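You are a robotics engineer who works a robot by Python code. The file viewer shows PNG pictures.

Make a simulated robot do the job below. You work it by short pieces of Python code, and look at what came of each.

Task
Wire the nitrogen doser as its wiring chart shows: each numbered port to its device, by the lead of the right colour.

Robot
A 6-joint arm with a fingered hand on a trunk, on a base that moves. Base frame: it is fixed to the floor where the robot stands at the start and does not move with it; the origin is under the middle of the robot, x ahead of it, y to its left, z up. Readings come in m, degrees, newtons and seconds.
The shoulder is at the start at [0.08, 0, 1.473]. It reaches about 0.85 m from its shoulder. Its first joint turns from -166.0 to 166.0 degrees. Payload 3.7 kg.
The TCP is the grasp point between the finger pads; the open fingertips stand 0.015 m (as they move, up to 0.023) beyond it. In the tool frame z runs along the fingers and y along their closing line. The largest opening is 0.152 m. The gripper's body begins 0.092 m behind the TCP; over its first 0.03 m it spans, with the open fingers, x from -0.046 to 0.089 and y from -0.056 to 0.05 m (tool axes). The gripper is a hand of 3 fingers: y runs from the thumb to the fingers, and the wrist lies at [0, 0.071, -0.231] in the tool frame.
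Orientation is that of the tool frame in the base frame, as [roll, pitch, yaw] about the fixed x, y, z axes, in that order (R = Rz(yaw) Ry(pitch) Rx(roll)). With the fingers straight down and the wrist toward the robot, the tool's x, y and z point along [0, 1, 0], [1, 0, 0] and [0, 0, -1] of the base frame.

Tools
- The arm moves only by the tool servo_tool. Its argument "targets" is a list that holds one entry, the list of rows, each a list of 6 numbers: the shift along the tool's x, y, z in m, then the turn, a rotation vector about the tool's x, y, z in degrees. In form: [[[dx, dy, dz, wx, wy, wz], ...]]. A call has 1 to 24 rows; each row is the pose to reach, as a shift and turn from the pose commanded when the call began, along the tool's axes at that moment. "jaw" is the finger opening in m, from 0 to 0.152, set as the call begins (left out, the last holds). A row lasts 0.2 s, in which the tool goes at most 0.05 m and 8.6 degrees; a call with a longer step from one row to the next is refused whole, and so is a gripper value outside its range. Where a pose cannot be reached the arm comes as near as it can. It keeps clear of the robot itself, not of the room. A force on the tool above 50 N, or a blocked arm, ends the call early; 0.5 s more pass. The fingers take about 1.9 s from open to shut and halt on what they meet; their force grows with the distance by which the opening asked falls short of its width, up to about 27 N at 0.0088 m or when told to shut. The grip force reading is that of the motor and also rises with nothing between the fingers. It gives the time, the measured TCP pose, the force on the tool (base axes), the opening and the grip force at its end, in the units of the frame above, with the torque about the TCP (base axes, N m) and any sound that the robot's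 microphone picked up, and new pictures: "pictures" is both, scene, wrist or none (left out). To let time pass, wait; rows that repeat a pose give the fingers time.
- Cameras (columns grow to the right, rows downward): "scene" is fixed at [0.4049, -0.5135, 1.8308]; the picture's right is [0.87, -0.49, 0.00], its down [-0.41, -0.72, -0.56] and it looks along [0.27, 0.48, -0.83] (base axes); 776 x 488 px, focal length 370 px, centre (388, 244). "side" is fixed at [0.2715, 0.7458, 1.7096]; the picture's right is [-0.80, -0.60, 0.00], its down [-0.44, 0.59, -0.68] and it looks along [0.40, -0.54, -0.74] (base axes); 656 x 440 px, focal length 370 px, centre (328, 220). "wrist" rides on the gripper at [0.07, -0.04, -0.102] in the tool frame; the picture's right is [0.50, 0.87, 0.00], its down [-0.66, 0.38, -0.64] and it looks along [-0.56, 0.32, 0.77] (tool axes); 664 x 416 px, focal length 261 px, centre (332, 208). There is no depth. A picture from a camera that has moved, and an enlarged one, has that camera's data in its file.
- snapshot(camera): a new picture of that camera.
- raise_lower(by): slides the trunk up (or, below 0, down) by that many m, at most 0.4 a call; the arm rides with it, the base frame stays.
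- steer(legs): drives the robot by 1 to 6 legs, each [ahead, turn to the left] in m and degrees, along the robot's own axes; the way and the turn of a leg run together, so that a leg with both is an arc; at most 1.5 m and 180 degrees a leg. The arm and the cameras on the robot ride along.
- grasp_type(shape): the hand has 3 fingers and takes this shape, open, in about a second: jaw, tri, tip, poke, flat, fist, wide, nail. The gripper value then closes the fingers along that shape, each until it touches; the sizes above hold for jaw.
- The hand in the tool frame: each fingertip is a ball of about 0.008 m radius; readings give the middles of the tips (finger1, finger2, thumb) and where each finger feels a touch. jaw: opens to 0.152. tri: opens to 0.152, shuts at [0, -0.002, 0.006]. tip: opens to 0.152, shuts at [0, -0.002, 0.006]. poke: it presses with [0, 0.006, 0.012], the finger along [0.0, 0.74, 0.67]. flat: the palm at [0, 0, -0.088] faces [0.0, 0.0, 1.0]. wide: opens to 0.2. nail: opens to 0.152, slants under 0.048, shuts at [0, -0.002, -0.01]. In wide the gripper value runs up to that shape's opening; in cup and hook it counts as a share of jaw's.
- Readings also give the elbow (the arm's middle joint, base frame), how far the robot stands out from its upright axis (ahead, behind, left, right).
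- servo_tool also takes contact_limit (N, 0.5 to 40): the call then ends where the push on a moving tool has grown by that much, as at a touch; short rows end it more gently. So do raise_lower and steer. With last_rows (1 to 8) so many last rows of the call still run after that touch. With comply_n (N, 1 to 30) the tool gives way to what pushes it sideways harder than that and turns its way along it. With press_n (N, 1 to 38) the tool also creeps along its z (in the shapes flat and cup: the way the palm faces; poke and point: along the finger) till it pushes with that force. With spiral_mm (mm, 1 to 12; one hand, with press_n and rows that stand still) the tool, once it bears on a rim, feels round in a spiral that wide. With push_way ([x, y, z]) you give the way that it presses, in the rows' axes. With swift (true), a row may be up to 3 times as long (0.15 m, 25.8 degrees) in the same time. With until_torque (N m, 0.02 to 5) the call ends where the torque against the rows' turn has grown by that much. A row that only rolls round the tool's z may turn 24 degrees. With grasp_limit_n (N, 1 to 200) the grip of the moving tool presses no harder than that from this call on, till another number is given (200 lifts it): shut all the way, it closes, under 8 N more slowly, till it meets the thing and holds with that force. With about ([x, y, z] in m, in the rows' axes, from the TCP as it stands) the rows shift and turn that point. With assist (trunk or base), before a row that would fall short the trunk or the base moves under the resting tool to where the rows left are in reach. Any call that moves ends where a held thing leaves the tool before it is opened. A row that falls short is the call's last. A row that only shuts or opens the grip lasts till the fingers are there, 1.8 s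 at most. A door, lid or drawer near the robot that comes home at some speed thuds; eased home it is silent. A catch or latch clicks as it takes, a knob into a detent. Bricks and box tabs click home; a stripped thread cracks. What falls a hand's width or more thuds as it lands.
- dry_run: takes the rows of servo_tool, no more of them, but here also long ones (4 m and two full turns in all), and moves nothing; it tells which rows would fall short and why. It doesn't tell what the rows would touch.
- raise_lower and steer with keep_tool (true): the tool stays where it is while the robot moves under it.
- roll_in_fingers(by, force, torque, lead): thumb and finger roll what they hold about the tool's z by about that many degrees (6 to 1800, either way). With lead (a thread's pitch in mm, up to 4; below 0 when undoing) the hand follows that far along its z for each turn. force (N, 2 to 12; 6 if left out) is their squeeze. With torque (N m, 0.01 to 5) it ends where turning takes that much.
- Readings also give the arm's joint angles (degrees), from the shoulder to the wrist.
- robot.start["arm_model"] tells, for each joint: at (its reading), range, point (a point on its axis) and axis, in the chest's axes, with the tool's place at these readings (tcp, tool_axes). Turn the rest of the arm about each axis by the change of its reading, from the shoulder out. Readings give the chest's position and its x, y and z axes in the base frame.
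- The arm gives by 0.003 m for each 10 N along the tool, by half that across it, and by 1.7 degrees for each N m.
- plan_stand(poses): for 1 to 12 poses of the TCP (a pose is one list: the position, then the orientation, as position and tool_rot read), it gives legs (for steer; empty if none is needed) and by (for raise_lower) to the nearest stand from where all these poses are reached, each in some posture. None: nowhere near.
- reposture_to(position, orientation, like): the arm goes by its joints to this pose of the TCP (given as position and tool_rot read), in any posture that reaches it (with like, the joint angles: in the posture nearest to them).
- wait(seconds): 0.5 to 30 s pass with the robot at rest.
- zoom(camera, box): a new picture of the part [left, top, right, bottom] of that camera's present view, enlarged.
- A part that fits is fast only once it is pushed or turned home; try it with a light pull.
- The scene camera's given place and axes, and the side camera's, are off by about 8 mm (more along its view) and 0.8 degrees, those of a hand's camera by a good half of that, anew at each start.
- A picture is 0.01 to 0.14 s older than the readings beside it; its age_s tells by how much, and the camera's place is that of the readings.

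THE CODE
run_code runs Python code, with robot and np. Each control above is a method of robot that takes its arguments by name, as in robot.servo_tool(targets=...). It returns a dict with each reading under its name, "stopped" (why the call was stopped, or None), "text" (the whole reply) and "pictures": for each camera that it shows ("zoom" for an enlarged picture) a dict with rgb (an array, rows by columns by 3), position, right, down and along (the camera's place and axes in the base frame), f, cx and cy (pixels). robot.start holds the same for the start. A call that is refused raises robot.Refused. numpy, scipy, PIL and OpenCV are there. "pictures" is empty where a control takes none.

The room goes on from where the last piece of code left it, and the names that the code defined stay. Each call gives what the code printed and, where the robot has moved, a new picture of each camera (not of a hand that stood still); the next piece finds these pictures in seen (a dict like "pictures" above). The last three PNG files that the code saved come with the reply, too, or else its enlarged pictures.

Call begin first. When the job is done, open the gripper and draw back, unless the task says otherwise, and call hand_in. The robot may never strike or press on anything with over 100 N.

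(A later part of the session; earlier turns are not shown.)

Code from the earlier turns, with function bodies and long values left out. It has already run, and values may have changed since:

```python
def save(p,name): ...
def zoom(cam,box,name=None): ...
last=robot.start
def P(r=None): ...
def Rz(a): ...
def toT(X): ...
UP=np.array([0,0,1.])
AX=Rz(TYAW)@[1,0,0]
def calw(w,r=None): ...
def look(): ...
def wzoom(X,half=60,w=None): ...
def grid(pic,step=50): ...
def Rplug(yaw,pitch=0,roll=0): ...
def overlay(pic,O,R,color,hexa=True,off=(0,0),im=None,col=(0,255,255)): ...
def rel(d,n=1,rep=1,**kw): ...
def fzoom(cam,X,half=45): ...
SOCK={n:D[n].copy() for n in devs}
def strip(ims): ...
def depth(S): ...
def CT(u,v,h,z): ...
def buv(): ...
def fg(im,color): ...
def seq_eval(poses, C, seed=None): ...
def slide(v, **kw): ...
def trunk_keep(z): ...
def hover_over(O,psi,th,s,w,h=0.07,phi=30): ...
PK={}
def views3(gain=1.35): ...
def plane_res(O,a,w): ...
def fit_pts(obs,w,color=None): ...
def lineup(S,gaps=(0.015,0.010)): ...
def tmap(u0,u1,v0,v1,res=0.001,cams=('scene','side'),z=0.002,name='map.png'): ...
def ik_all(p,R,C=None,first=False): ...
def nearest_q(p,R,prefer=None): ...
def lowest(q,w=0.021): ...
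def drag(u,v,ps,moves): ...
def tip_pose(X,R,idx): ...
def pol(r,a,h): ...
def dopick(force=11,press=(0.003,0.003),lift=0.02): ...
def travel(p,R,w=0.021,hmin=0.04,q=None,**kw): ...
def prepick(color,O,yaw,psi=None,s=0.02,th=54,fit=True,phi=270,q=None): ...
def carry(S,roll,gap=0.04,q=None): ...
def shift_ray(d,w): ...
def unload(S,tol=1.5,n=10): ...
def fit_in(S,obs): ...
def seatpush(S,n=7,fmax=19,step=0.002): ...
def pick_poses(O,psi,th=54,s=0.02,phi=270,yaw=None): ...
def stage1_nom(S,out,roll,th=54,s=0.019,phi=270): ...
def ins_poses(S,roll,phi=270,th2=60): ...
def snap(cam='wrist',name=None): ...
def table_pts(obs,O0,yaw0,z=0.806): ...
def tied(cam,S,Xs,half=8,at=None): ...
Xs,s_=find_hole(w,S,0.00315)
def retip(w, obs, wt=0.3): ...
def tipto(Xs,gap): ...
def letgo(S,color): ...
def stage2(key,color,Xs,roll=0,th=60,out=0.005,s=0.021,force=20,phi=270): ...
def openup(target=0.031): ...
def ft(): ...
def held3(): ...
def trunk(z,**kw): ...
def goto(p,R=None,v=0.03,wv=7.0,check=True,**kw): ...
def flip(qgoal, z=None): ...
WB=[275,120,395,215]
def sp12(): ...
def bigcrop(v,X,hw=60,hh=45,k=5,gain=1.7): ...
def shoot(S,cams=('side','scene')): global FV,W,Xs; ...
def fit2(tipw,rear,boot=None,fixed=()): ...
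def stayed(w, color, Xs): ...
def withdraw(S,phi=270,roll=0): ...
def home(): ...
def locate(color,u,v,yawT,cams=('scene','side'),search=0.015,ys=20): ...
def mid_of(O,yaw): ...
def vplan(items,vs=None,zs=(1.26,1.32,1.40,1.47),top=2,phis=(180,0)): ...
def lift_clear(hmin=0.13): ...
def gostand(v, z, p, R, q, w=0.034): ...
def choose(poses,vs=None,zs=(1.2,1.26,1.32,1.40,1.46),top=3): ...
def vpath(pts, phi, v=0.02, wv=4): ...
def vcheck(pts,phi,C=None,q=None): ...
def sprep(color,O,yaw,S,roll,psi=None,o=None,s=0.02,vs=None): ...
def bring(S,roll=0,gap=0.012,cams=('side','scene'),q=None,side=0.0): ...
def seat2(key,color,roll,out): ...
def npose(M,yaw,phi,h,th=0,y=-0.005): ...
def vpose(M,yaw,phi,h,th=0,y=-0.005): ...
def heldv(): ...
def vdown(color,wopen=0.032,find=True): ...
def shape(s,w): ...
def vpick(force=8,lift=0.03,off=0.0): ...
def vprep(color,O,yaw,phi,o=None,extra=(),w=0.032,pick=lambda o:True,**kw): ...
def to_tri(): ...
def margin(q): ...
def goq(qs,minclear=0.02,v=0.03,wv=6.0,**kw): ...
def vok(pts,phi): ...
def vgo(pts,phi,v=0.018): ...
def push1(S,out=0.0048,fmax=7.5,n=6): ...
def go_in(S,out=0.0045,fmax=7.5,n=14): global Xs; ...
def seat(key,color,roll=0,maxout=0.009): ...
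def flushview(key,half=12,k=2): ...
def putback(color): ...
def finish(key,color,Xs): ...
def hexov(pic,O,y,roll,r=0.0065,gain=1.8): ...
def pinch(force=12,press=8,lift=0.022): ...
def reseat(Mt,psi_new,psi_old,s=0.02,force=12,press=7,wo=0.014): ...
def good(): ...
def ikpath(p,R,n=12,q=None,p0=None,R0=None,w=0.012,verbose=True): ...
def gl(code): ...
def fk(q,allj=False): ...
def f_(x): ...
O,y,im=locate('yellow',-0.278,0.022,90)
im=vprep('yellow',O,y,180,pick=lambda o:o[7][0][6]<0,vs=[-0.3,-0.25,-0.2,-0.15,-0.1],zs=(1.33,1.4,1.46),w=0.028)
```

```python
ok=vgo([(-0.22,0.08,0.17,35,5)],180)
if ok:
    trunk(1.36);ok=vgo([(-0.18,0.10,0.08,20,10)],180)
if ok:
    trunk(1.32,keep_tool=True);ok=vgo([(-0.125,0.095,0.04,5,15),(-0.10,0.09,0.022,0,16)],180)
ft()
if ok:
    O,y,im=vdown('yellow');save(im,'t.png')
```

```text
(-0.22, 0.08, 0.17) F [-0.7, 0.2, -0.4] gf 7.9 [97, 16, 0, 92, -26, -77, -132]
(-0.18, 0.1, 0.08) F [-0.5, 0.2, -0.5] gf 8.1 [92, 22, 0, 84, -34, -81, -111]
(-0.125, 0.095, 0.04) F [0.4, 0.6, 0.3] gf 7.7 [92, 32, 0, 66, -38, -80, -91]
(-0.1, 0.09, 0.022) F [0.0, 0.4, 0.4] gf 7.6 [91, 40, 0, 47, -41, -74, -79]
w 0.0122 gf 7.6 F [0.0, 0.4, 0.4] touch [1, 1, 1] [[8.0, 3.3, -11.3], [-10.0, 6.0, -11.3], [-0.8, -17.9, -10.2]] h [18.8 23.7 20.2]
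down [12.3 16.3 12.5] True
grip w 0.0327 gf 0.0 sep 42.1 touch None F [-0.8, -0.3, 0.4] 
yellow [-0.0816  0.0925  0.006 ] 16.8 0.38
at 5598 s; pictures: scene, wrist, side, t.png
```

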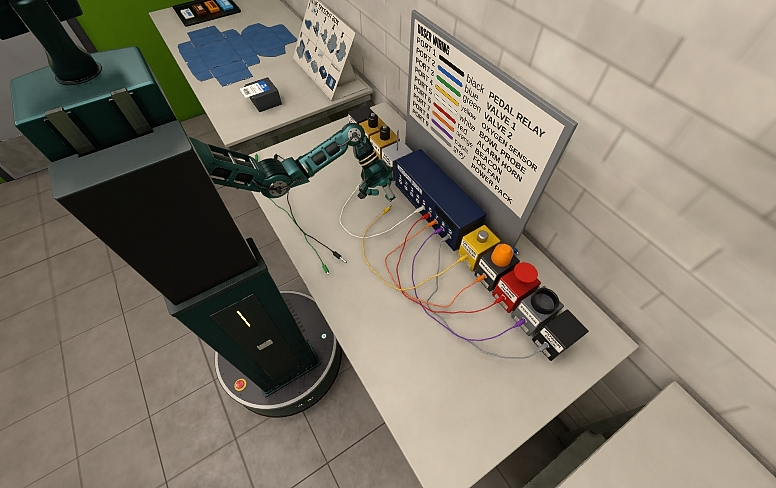

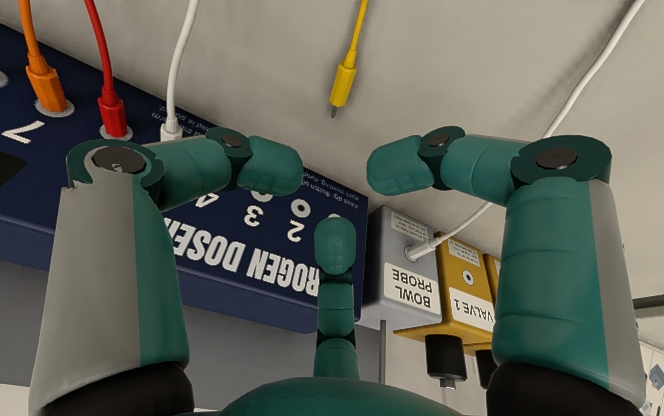

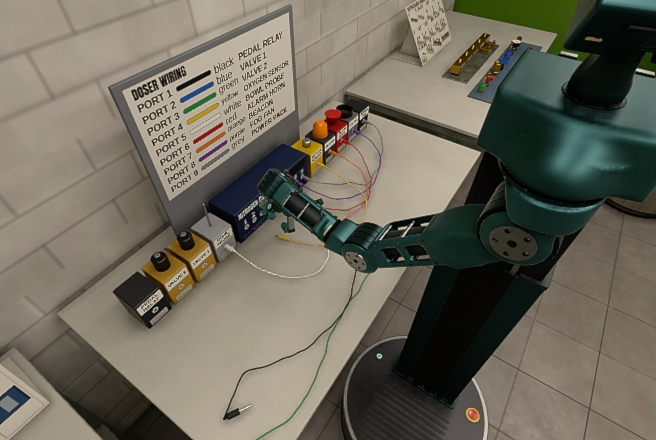

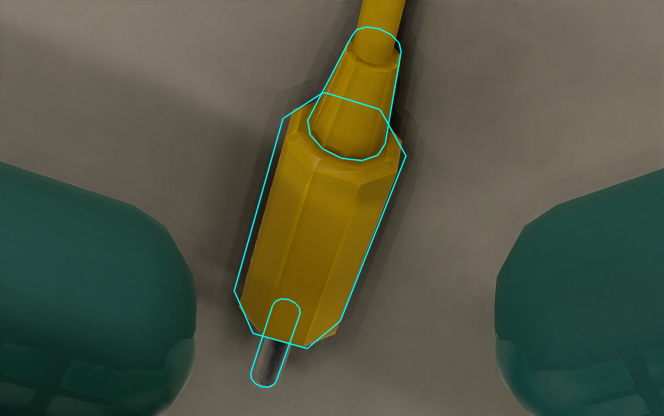

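```python
S=SOCK[4];to_tri();im=sprep('yellow',O,y,S,-37,psi=y-3)
w=look();ZW=wzoom(O-0.012*(Rz(y)@[1,0,0]),70,w);F1=fzoom('side',O-0.012*(Rz(y)@[1,0,0]),15);F2=fzoom('scene',O-0.012*(Rz(y)@[1,0,0]),15)
save(strip([grid(overlay(ZW,PK['O'],Rplug(y),'yellow')),grid(overlay(F1,PK['O'],Rplug(y),'yellow')),grid(overlay(F2,PK['O'],Rplug(y),'yellow'))[:, 60:720]]),'t.png');print(toT(PK['O']),PK)
```

```text
(np.float64(21.0), np.float64(-0.663), np.float64(-0.3), 1.2, 22, 0.0405, 0.0004) [  52.   24.   86.  -62.  -31. -124.] [  54.   38.   47. -113.  -32. -105.]
(np.float64(13.0), np.float64(-0.663), np.float64(0.1), 1.32, 13, 0.0405, 0.0004) [111.  11.  79.  97. -33.  85.] [105.  28.  37. 145. -38.  -5.]
(np.float64(12.5), np.float64(-0.663), np.float64(0.1), 1.2, 12, 0.0282, 0.0004) [111.  13. 103.  61. -38. 128.] [105.  20.  78.  91. -21.  55.]
base [-0.669 -0.293 89.38 ] 
wrist fit: moved(a,l) [0.8 0.2] yaw 18.0 score 0.33
[52.4, 23.3, 0.0, 76.6, -79.4, -26.6, -103.8]
[-0.0808  0.0929  0.006 ] {'O': array([0.8481, 0.2273, 0.806 ]), 'yaw': 16.80266570509389, 'psi': 13.80266570509389, 's': 0.02, 'w': 0.021, 'th': 54, 'rl': 0, 'phi': 180}
at 5615 s; pictures: scene, wrist, side, t.png
```

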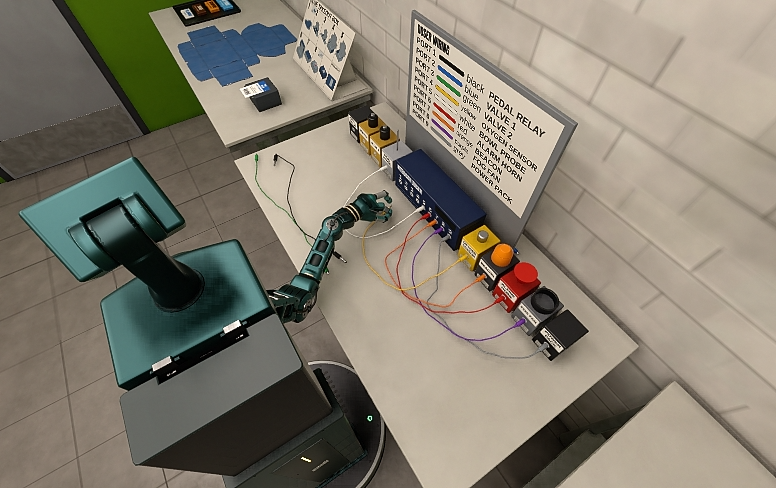

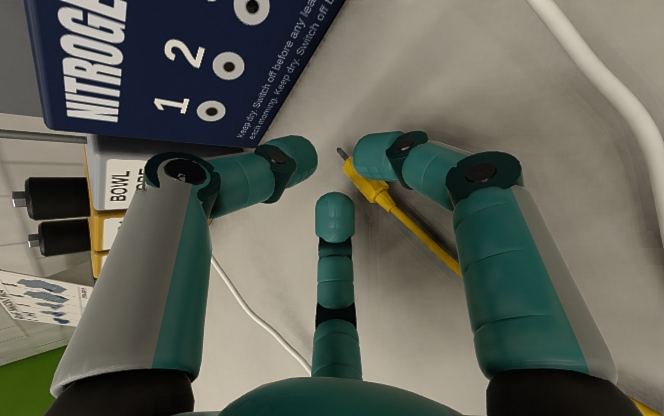

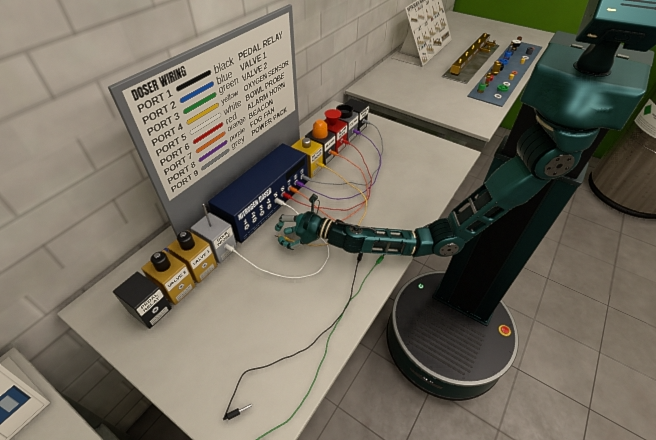

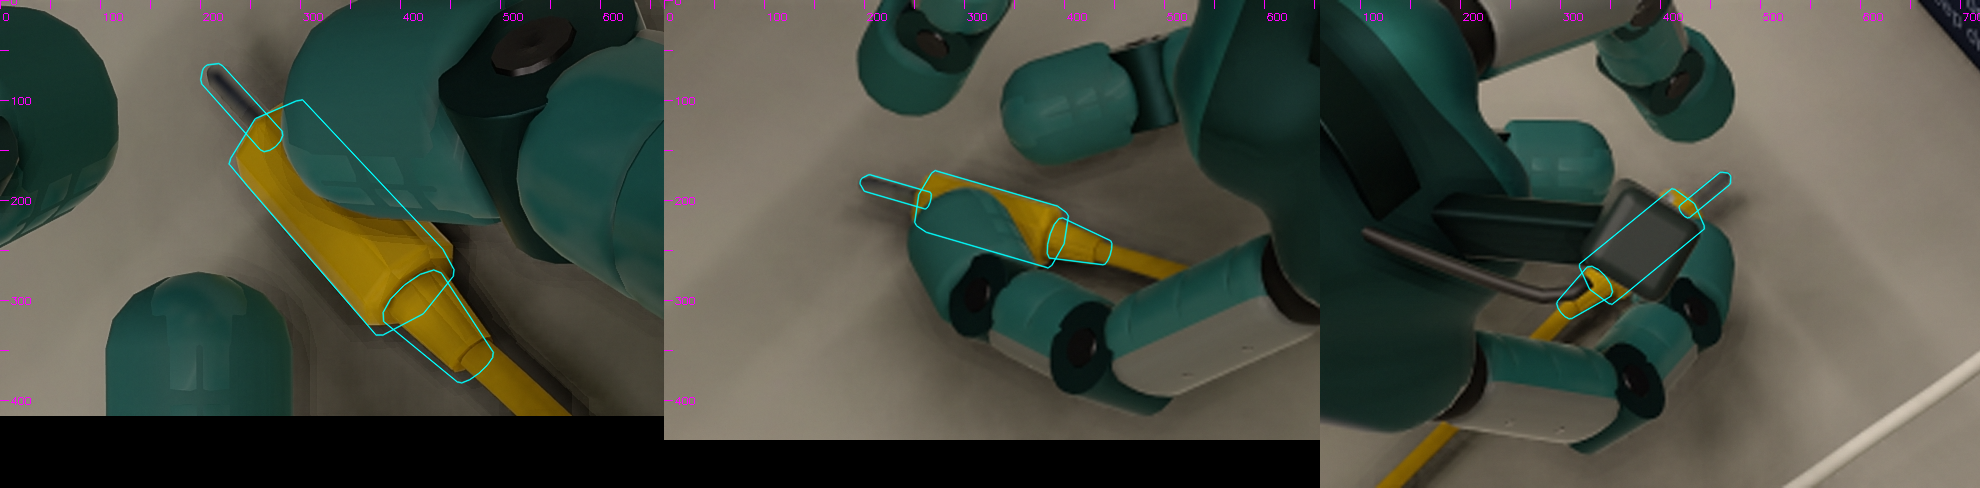

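```python
PK['s']=0.0195
print(pinch(),sp12())
W1=calw(zoom('wrist',WB));save(grid(np.clip(W1['rgb']*1.5,0,255).astype(np.uint8)),'t.png')
```

```text
w 0.017 gf 0.0 F [-0.3, -0.5, 6.0] touch [1, 1, 0] [[13.2, 8.3, 5.5], [-14.2, 8.1, 5.5], [0.1, -16.4, 6.0]] h [10.2 10.4 30. ]
w 0.0065 gf 12.2 F [0.6, 0.2, 8.7] touch [1, 1, 1] [[11.2, 6.9, 5.3], [-11.9, 6.4, 6.5], [0.3, -2.8, 2.9]] h [ 8.   7.8 17.3]
w 0.0067 gf 12.1 F [-0.4, 0.0, -0.7] touch [1, 1, 1] [[10.5, 6.2, 5.0], [-10.6, 6.9, 6.2], [0.3, -2.8, 2.9]] h [28.7 27.5 37.2]
True 21.145685139053782
at 5624 s; pictures: scene, wrist, side, t.png
```

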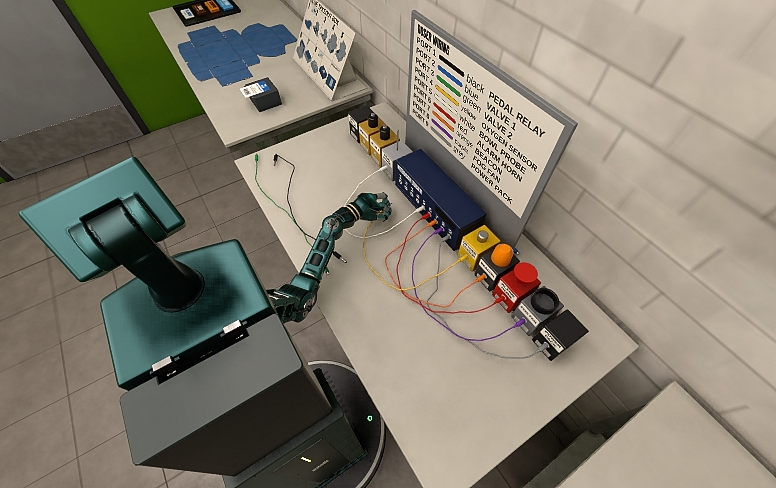

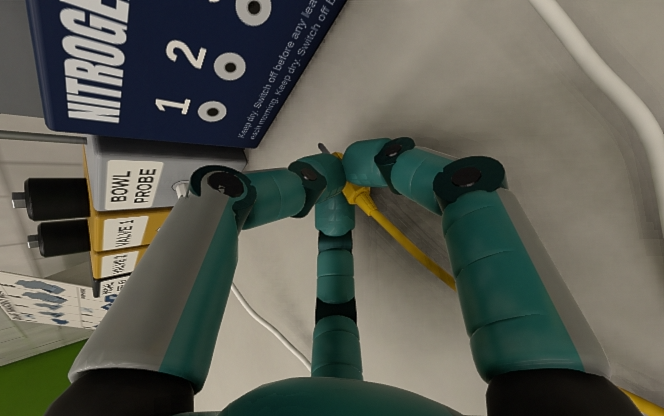

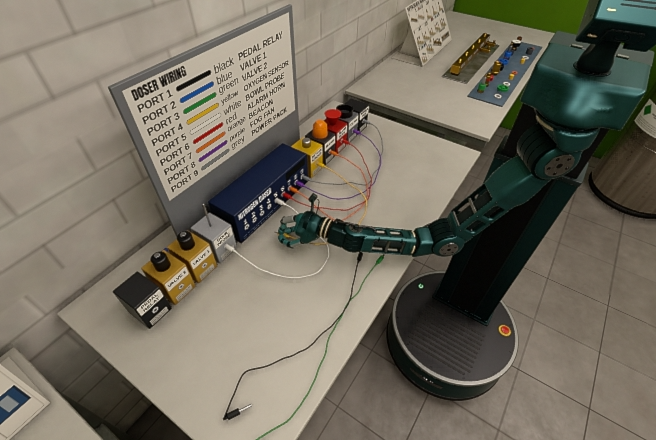

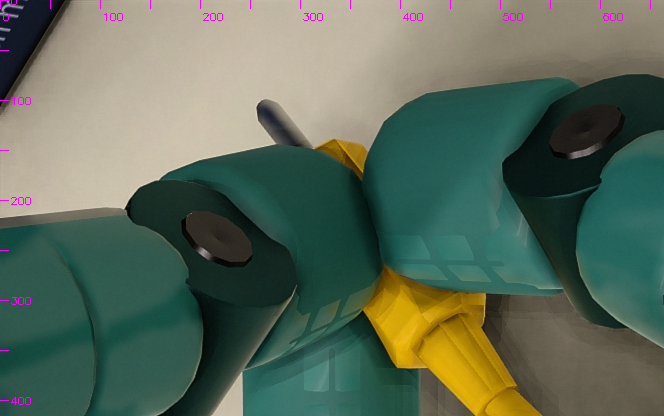

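```python
print(bring(S,-18,cams=('side','scene'),side=0.008))
```

```text
grip w 0.0066 gf 12.6 sep 21.6 touch [1, 1, 1] F [-0.7, -0.6, -0.8] 
grip w 0.0058 gf 8.3 sep 23.4 touch [1, 1, 1] F [0.2, -0.4, -0.6] 
wrist hole 0.96 [ 0.  -0.2  0.5]
side hole score 0.98 [ 0.  -0.2  0.8]
scene hole score 0.97 [-0.  -0.3  0.9]
nominal tip px [[270.0, 105.0], [433.0, 302.0], [208.0, 293.0]]
True
at 5629 s; pictures: scene, wrist, side, v0.png, v1.png, v2.png
```

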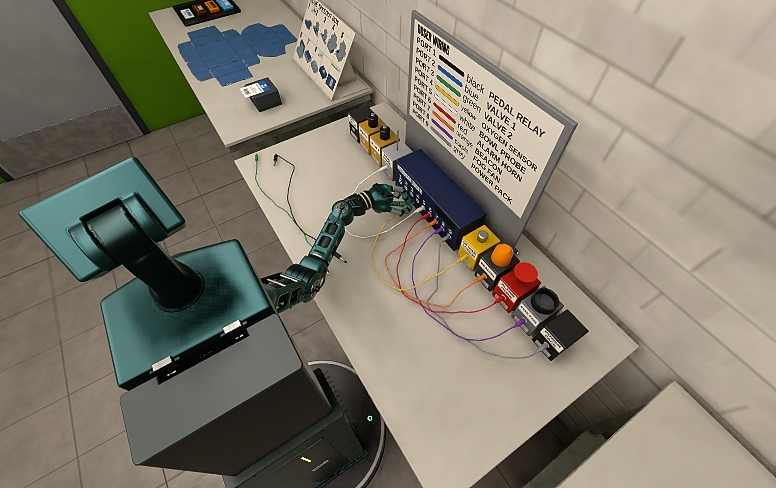

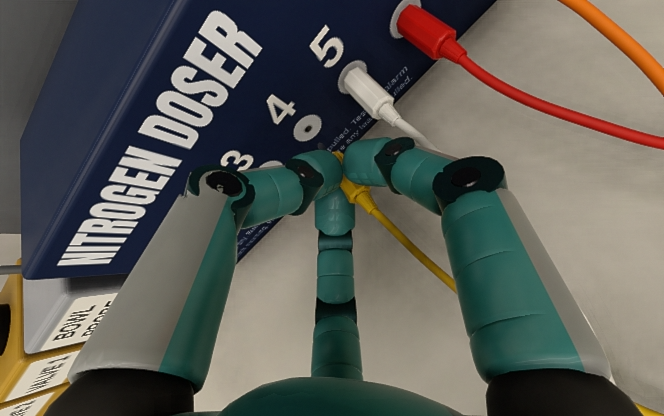

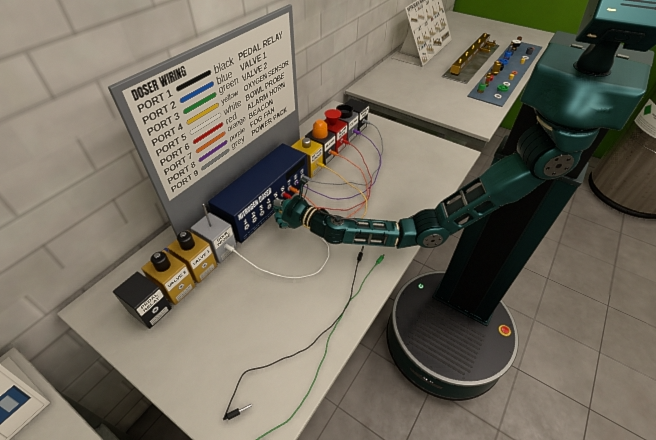

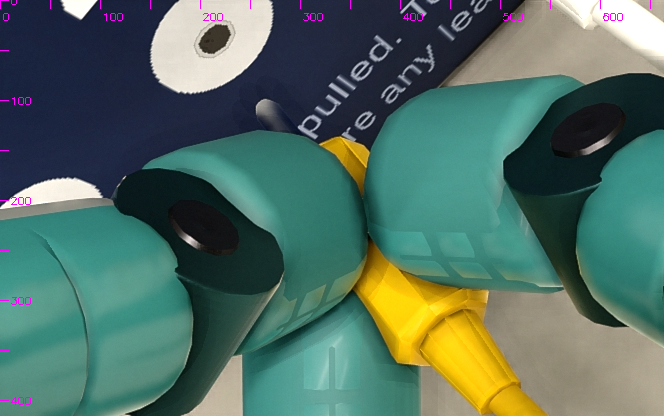

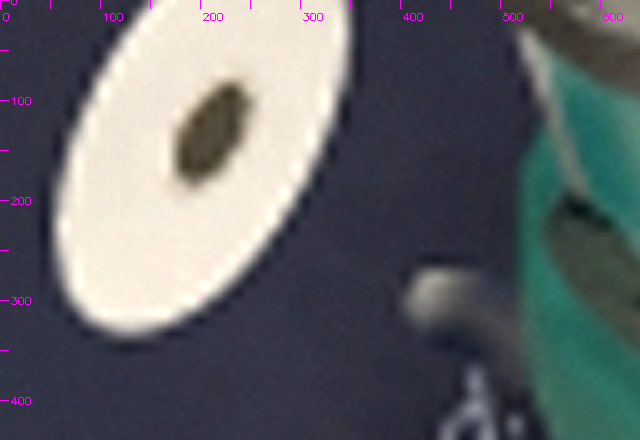

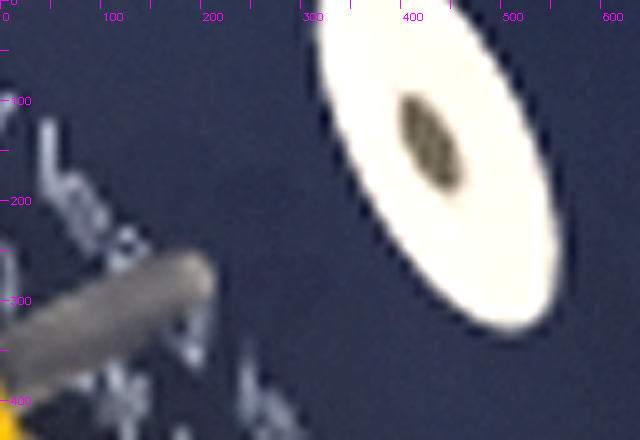

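```python
ov=fit2((261,103),(446,330),(501,400),fixed=[(0,410,288),(1,210,267)])
ims=go_in(S,out=0.0056,fmax=7);save(strip([ov]+ims),'t.png');print(depth(Xs))
```

```text
res [ 0.1 -0.2  0.   0.1  0.8  0.4 -0.4  0.4  0.8  0.2 -0.9 -1.6  1.2] yaw,pitch [ 5.  -3.4] lat,up,skew,s [  0.3   2.2   3.6 -19.4]
STOPPED stopped in row 3: the held thing left the tool; the commanded pose is now the measured one
grip w 0.0059 gf 11.8 sep 19.7 touch [1, 1, 0] F [-0.2, 0.1, 0.1] 
aim: hole score 0.96 seen-nominal [-0. -1.  0.] gap 8.5 err(l,up) [-0.15 -0.2 ] axis [ 3.9 -1.4]
front-to-face 12.1 F(a,l,u) [-0.3 -0.7  0.1] w 0.0064 12.4 {} 
front-to-face 10.8 F(a,l,u) [-1.1  0.2 -0.1] w 0.0064 12.2 {} 
front-to-face 10.3 F(a,l,u) [-0.2 -0.7  0.4] w 0.0064 11.7 {} 
front-to-face 9.4 F(a,l,u) [-2.6  1.3  0.2] w 0.0061 11.8 {} 
front-to-face 8.6 F(a,l,u) [-3.7  0.1 -0.2] w 0.0061 12.3 {} 
front-to-face 8.3 F(a,l,u) [-4.6  0.2  0. ] w 0.0061 12.3 {} 
front-to-face 5.9 F(a,l,u) [-4.  -0.1  0.2] w 0.0061 12.6 {} 
front-to-face 5.1 F(a,l,u) [-4.7 -0.1 -0.4] w 0.0062 12.4 {} 
grip w 0.0062 gf 12.4 sep 19.7 touch [1, 1, 0] F [-4.7, -0.3, -0.4] 
-0.005117551500265443
at 5638 s; pictures: scene, wrist, side, t.png
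```

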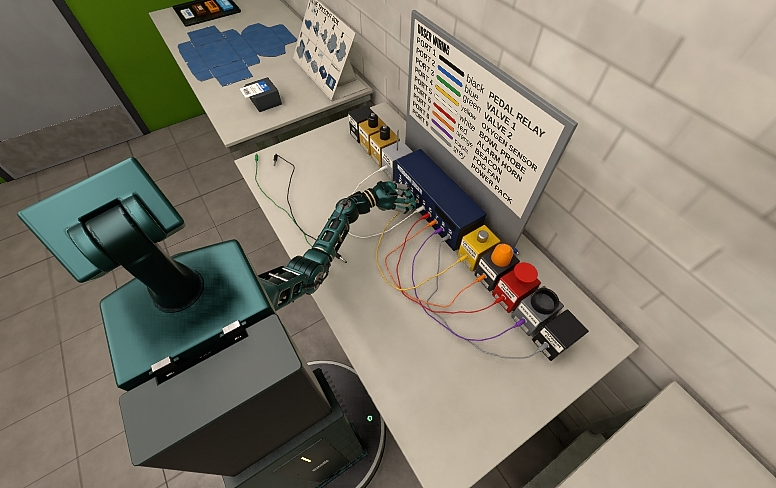

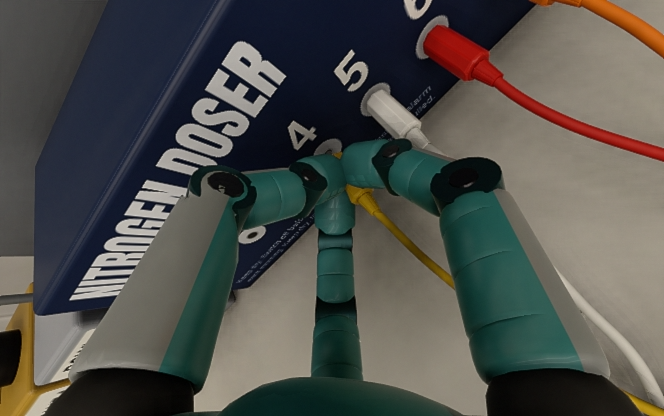

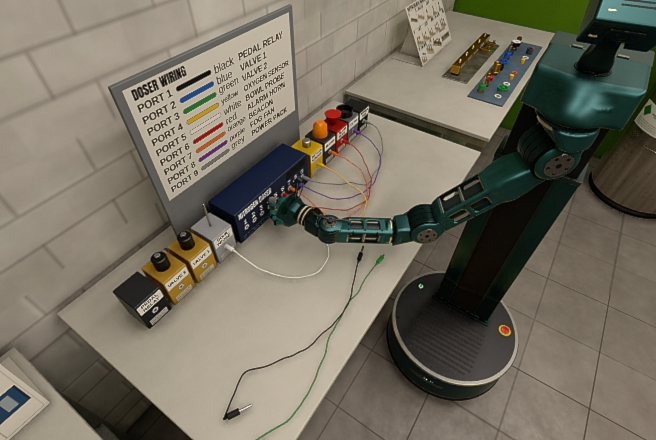

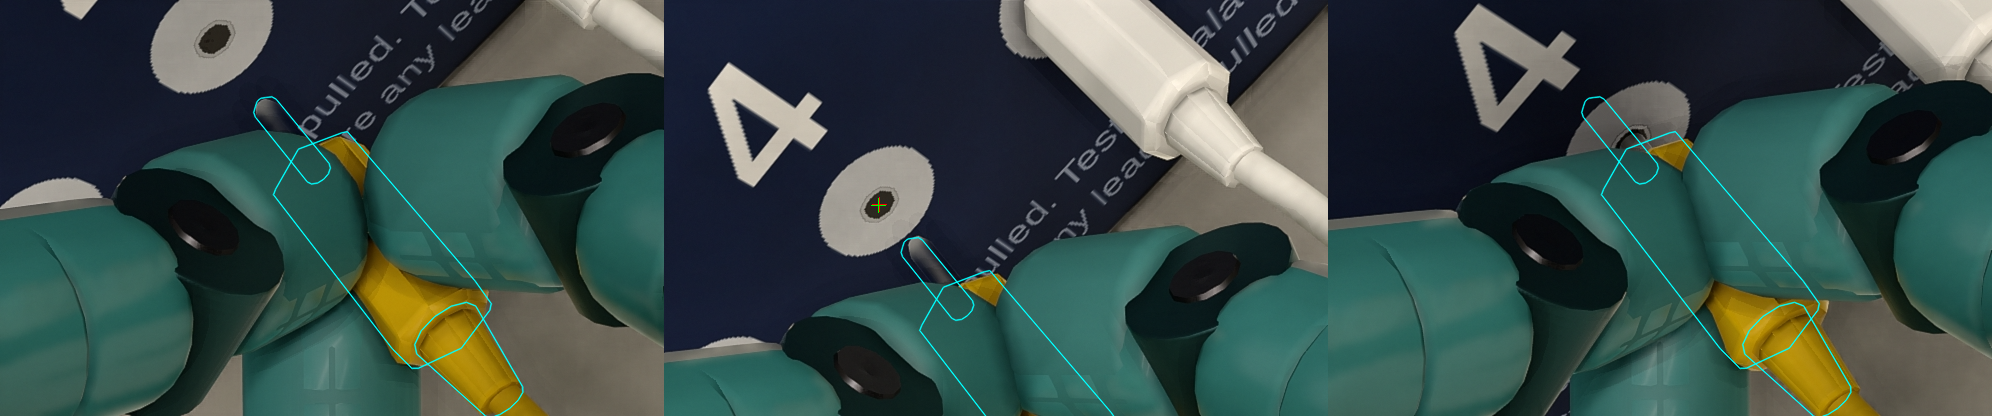

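```python
ok=seat(4,'yellow',-37,maxout=0.009);print(ok)
```

```text
grip w 0.0061 gf 12.2 sep 19.7 touch [1, 1, 0] F [1.2, 0.3, -0.5] 
grip w 0.0127 gf 0.1 sep 27.0 touch None F [1.1, -0.4, 0.5] 
grip w 0.0129 gf 0.1 sep 26.1 touch [1, 0, 0] F [1.4, -0.5, -0.4] 
grip w 0.0205 gf 0.0 sep 32.2 touch None F [-0.7, 0.1, 0.0] 
out 5.5 score 0.64
clear (0.0099, 'doser', 12) (1.5, 5.1, 7.9)
grip w 0.0205 gf 0.1 sep 32.2 touch None F [0.4, -0.1, 0.2] 
grip w 0.0155 gf 7.7 sep 22.4 touch [1, 1, 1] F [0.0, 1.1, -0.5] 
grip w 0.0156 gf 20.3 sep 20.7 touch [1, 1, 1] F [1.8, 1.8, 1.1] 
[[-32.8, -10.3, 4.0], [-32.5, 6.2, -8.5], [-22.2, 8.6, 10.9]]
[-28.7   1.1   1.9] F [-3.   2.4  0.8] w 0.0156 20.0 [1, 1, 1] [] 
[-28.4   1.2   1.6] F [-5.6  1.4  0.5] w 0.016 19.5 [1, 1, 1] [] 
[-27.4   1.6   1.4] F [-8.5  2.1  1.7] w 0.0161 20.4 [1, 1, 1] [] 
[-26.    1.6   1.8] F [-10.6   0.5   1.6] w 0.0159 20.3 [1, 1, 1] [] 
[-25.5   1.4   1.7] F [-13.7   2.1   0.3] w 0.0164 20.4 [1, 1, 1] [] 
[-22.7   1.3   0.7] F [-9.8  1.6  1.5] w 0.0164 20.0 [1, 1, 1] ['heard: snap'] 
press [-22.3   1.4   0.7] [-12.8   0.8   0.1] []
pull [-22.6   0.1   1.4] [2.9 2.5 0.5]
grip w 0.0232 gf 0.0 sep 27.1 touch [0, 1, 0] F [0.6, 0.0, -0.2] 
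True
at 5663 s; pictures: scene, wrist, side, t.png
```

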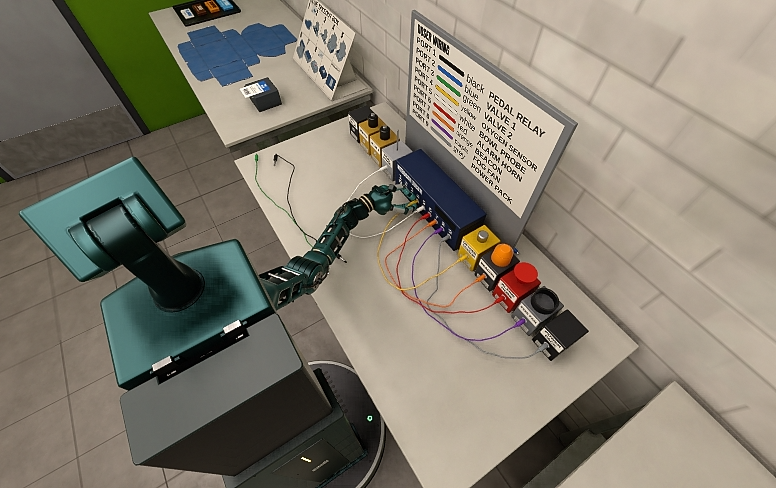

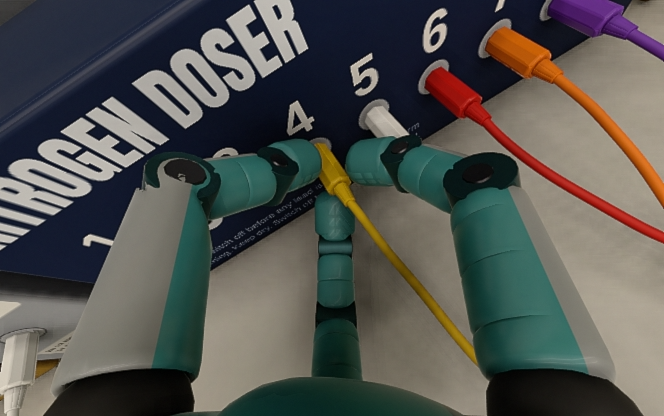

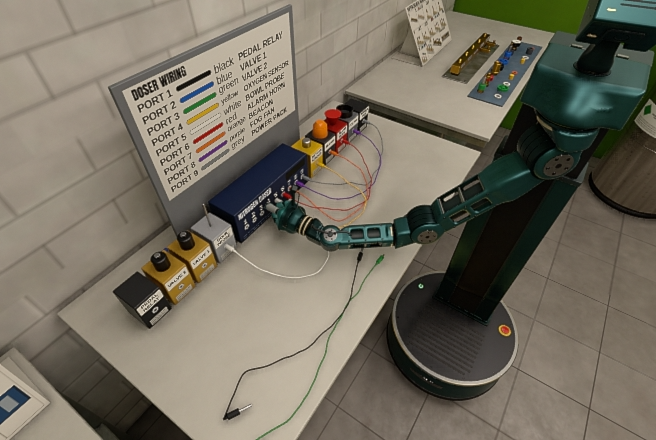

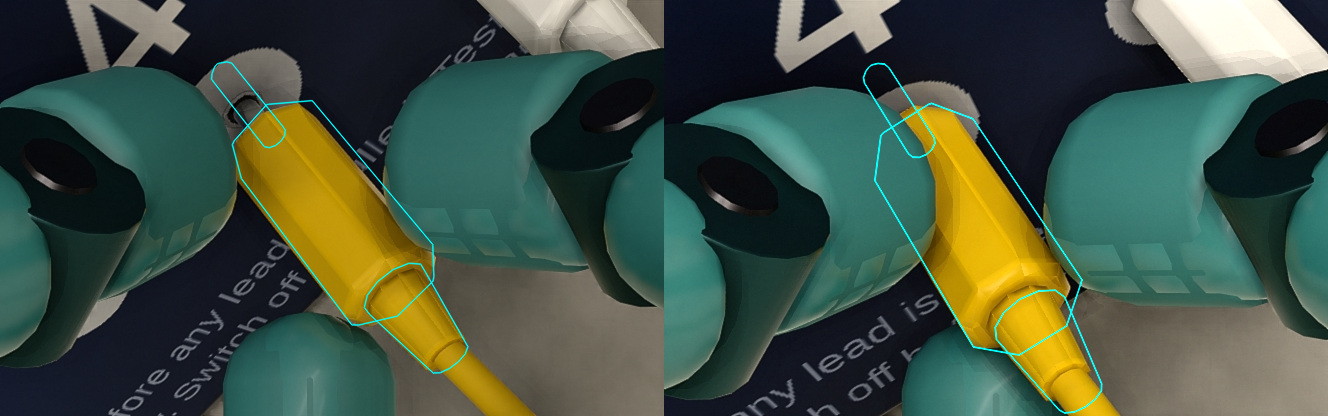

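```python
withdraw(Xs,270,-37); rel(UP*0.06-AX*0.05,n=4); home(); save(flushview(4),'t.png'); tmap(-0.48,0.27,-0.12,0.66,res=0.0008)
```

```text
grip w 0.0284 gf 0.0 sep 37.7 touch None F [0.6, 0.0, 0.4] 
F [0.1, -0.2, 0.1] None
at 5680 s; pictures: scene, wrist, side, t.png, map.png
```

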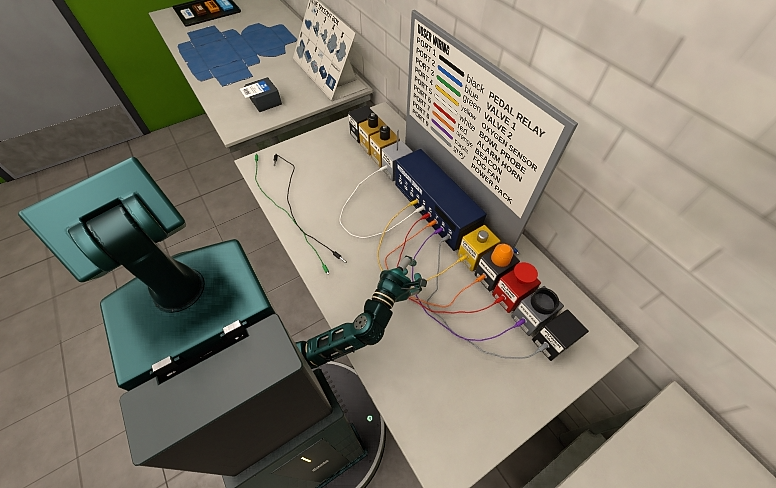

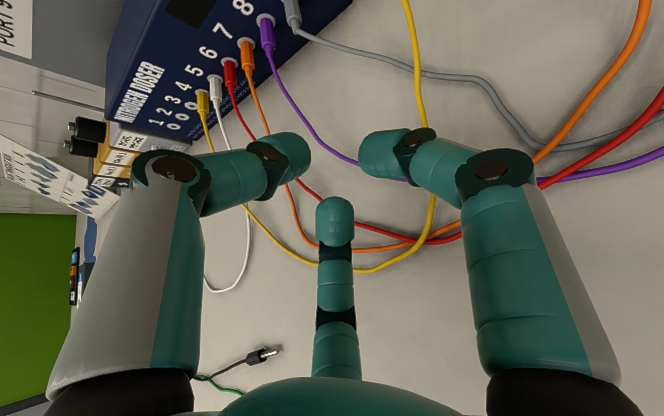

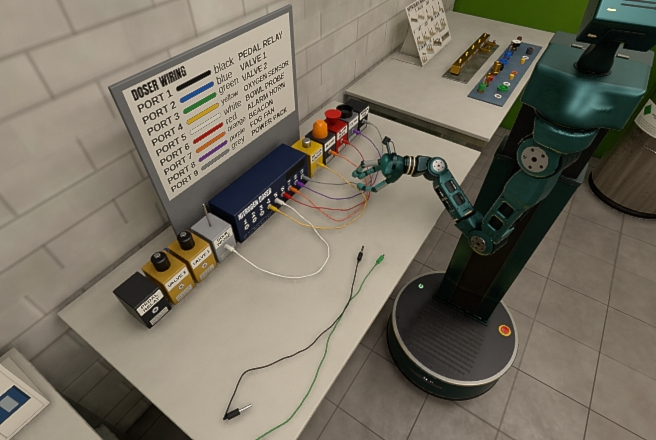

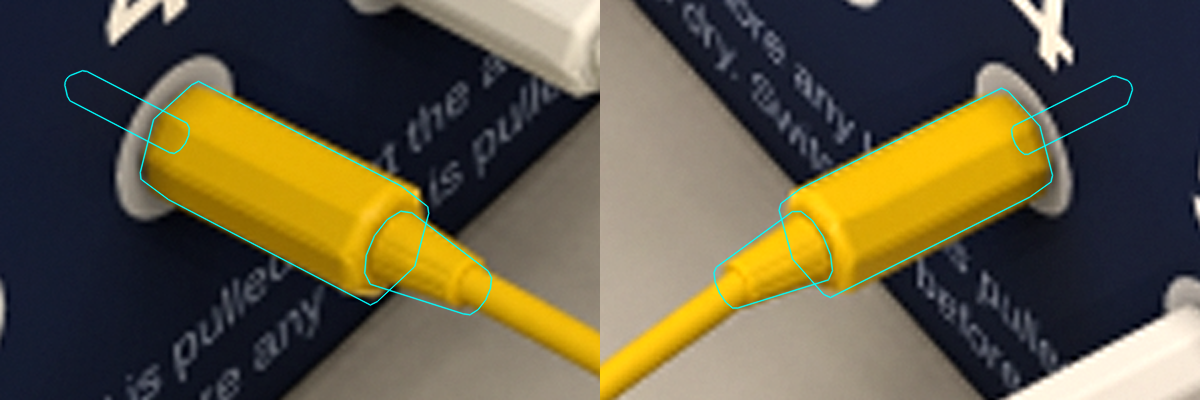

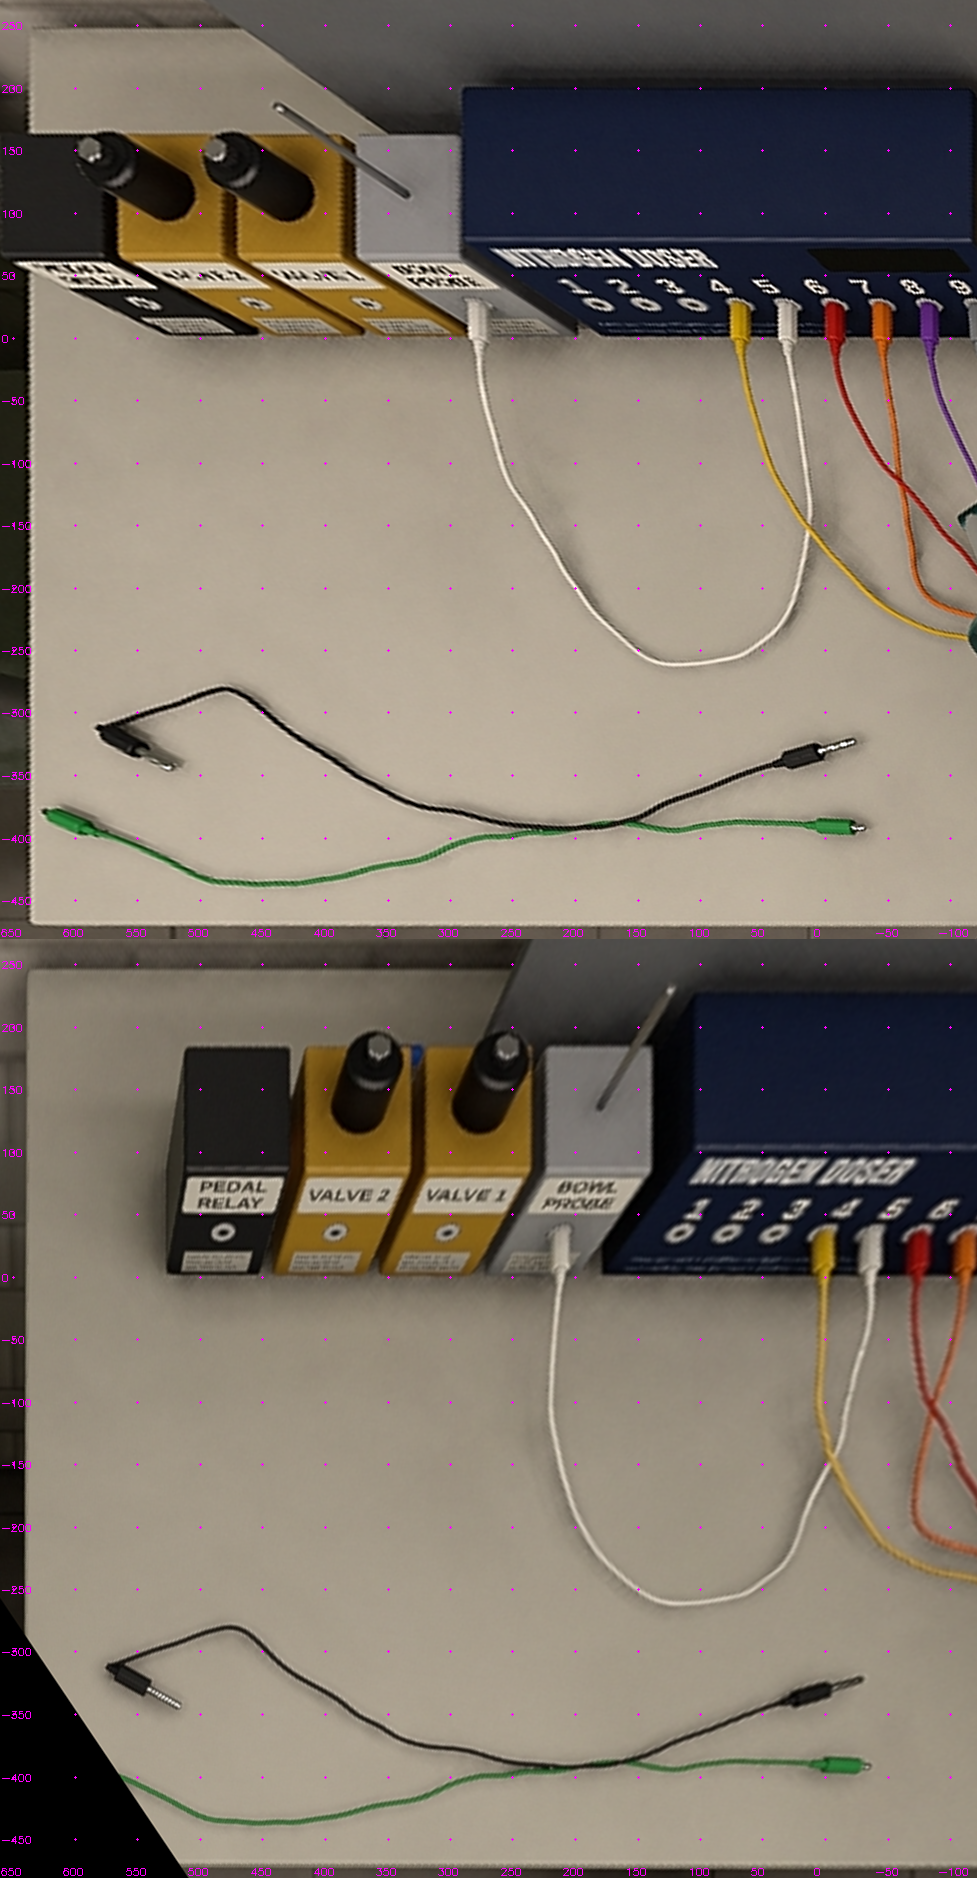

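```python
O,y,im=locate('black',-0.329,0.002,-76);save(im,'t0.png')
im=vprep('black',O,y,0,pick=lambda o:o[7][0][6]>0 and o[7][0][0]<118,vs=[-0.1,-0.05,0,0.05],zs=(1.4,1.46),w=0.034);save(im,'t.png')
print(toT(PK['O']),PK['yaw'],last['joint angles'],buv())
```

```text
scene [0.6036 0.1246 0.806 ] -69.0 0.3
side [0.6028 0.1239 0.806 ] -70.5 0.44
black [-0.3309  0.0017  0.006 ] -70.5
(np.float64(29.1), np.float64(-0.669), 0, 1.46, 32, 0.1755) [108.  -4.   0.  98.  25. -62. 140.]
via QT
base [-0.663 -0.004 89.48 ] 
wrist fit [-1.7 -1.5] -73.1 0.27
[-0.3328  0.0028  0.0065] -73.05648380730584 [107.1, -4.1, 0.0, 88.2, 27.1, -52.5, 135.1] [-0.6631 -0.0039 89.48  ]
at 5697 s; pictures: scene, wrist, side, t0.png, t.png
```

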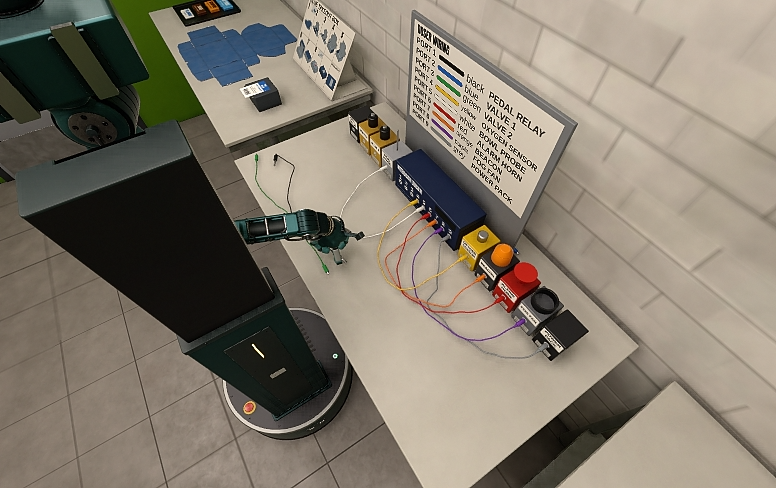

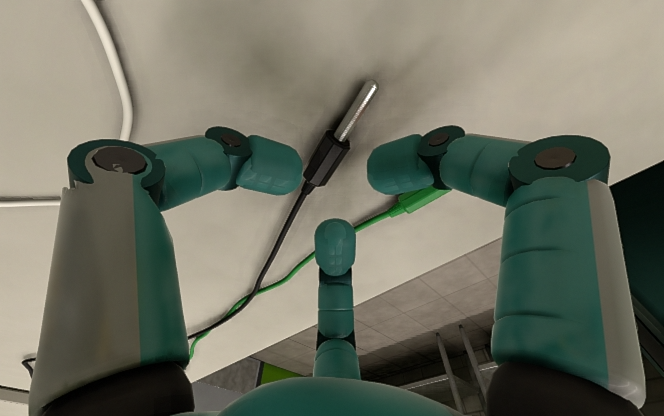

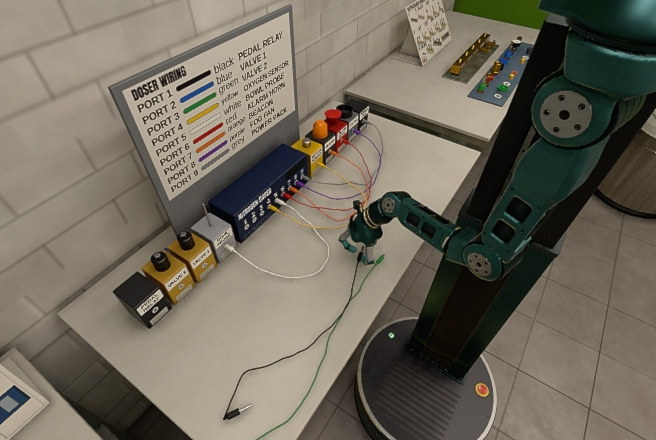

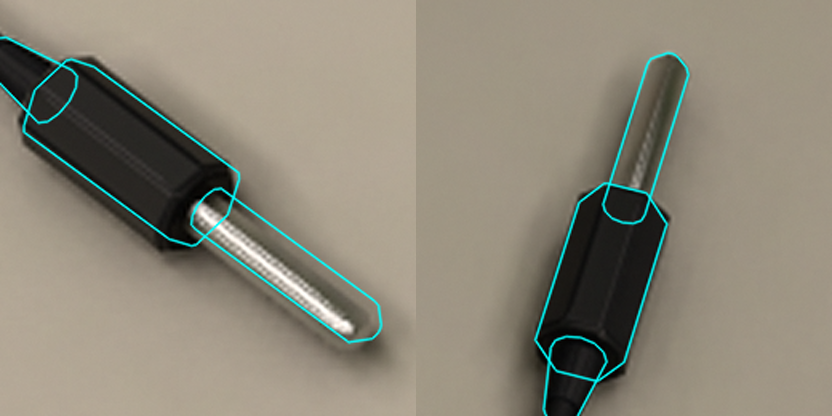

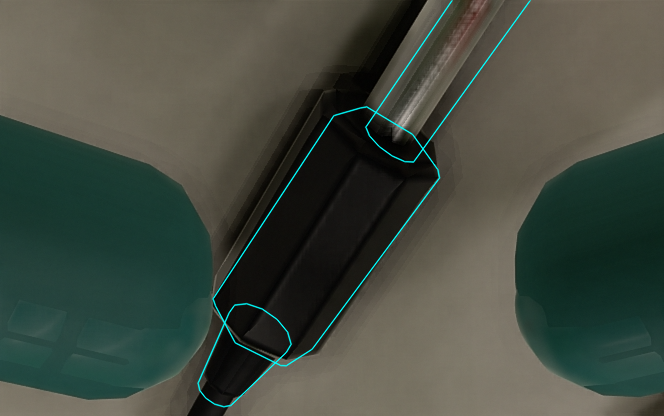

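```python
PK['O']=PK['O']+0.001*AX;PK['yaw']=-71.5
if vpick():
    ok=vgo([(-0.32,0.0,0.05,-85,0)],0)
    if ok: slide(-0.16);ft();print(toT(P()))
```

```text
w 0.019 gf 5.6 F [-0.2, 0.0, 1.6] touch [1, 1, 1] [[12.7, 7.6, -10.9], [-14.2, 8.4, -11.5], [0.1, -17.9, -10.9]] h [8.7 9.4 8.9]
w 0.0184 gf 5.9 F [0.2, -0.1, -0.3] touch [1, 1, 1] [[12.7, 7.6, -10.9], [-14.2, 8.4, -11.5], [-0.2, -17.9, -10.4]] h [38.1 38.9 37.7]
(-0.32, 0.0, 0.05) F [0.2, 0.8, 0.0] gf 5.4 [107, -2, 0, 90, 18, -51, 151]
base [-0.665 -0.161 89.48 ] 
w 0.0183 gf 5.5 F [0.3, 1.0, 0.4] touch [1, 1, 1] [[12.7, 7.6, -10.9], [-14.2, 8.4, -11.5], [-0.2, -17.9, -10.4]] h [50.5 51.1 50. ]
[-0.3277 -0.1588  0.0396]
at 5708 s; pictures: scene, wrist, side
```

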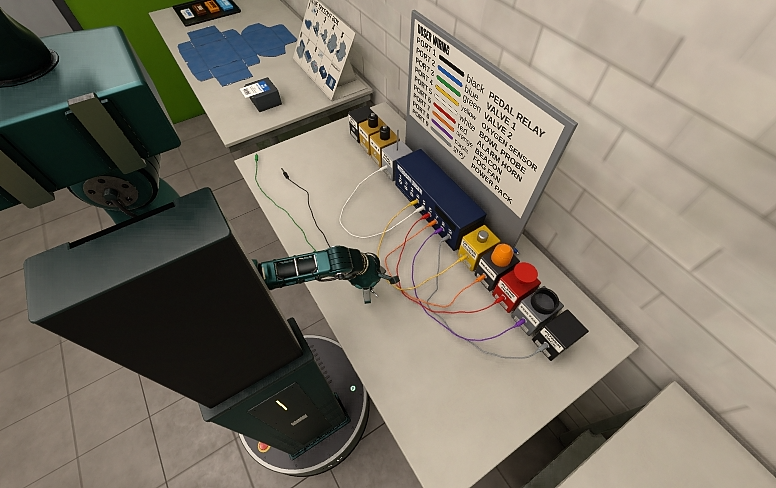

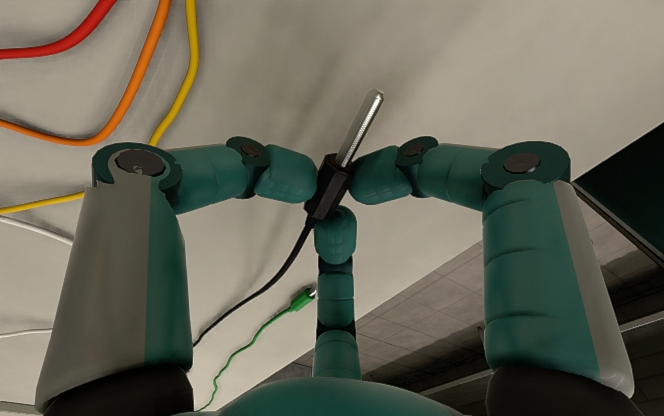

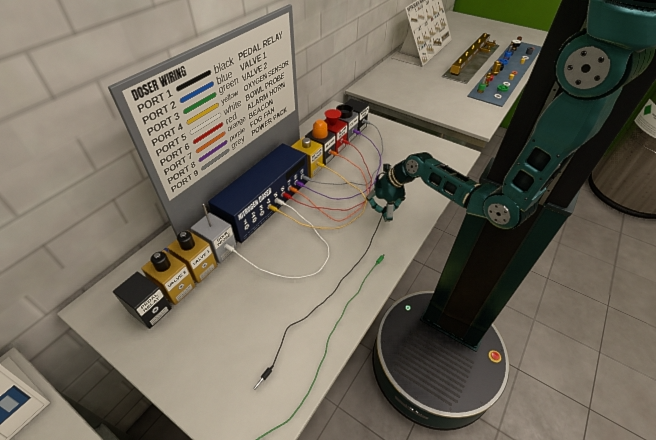

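```python
slide(-0.62);ft();print(toT(P()))
u_,v_,h_=toT(P())
if heldv() and vgo([(-0.33,v_,0.022,-88,0)],0):
    O,y,im=vdown('black',wopen=0.034);save(im,'t.png');BLK_R=(O.copy(),y)
```

```text
base [-0.67 -0.63 89.48] 
w 0.0183 gf 5.5 F [-0.7, -0.6, 0.6] touch [1, 1, 1] [[12.7, 7.6, -10.9], [-14.2, 8.4, -11.5], [-0.2, -17.9, -10.4]] h [50.4 51.  49.9]
[-0.3302 -0.6259  0.0395]
(-0.33, np.float64(-0.6259129540836089), 0.022) F [0.5, -0.1, 0.5] gf 6.2 [106, -2, 0, 83, 18, -44, 152]
down [7.2 6.8 6.7] True
grip w 0.0328 gf 0.0 sep 42.9 touch None F [0.0, -0.8, 0.4] 
black [-0.328  -0.6421  0.0065] -80.5 0.26
at 5721 s; pictures: scene, wrist, side, t.png
```

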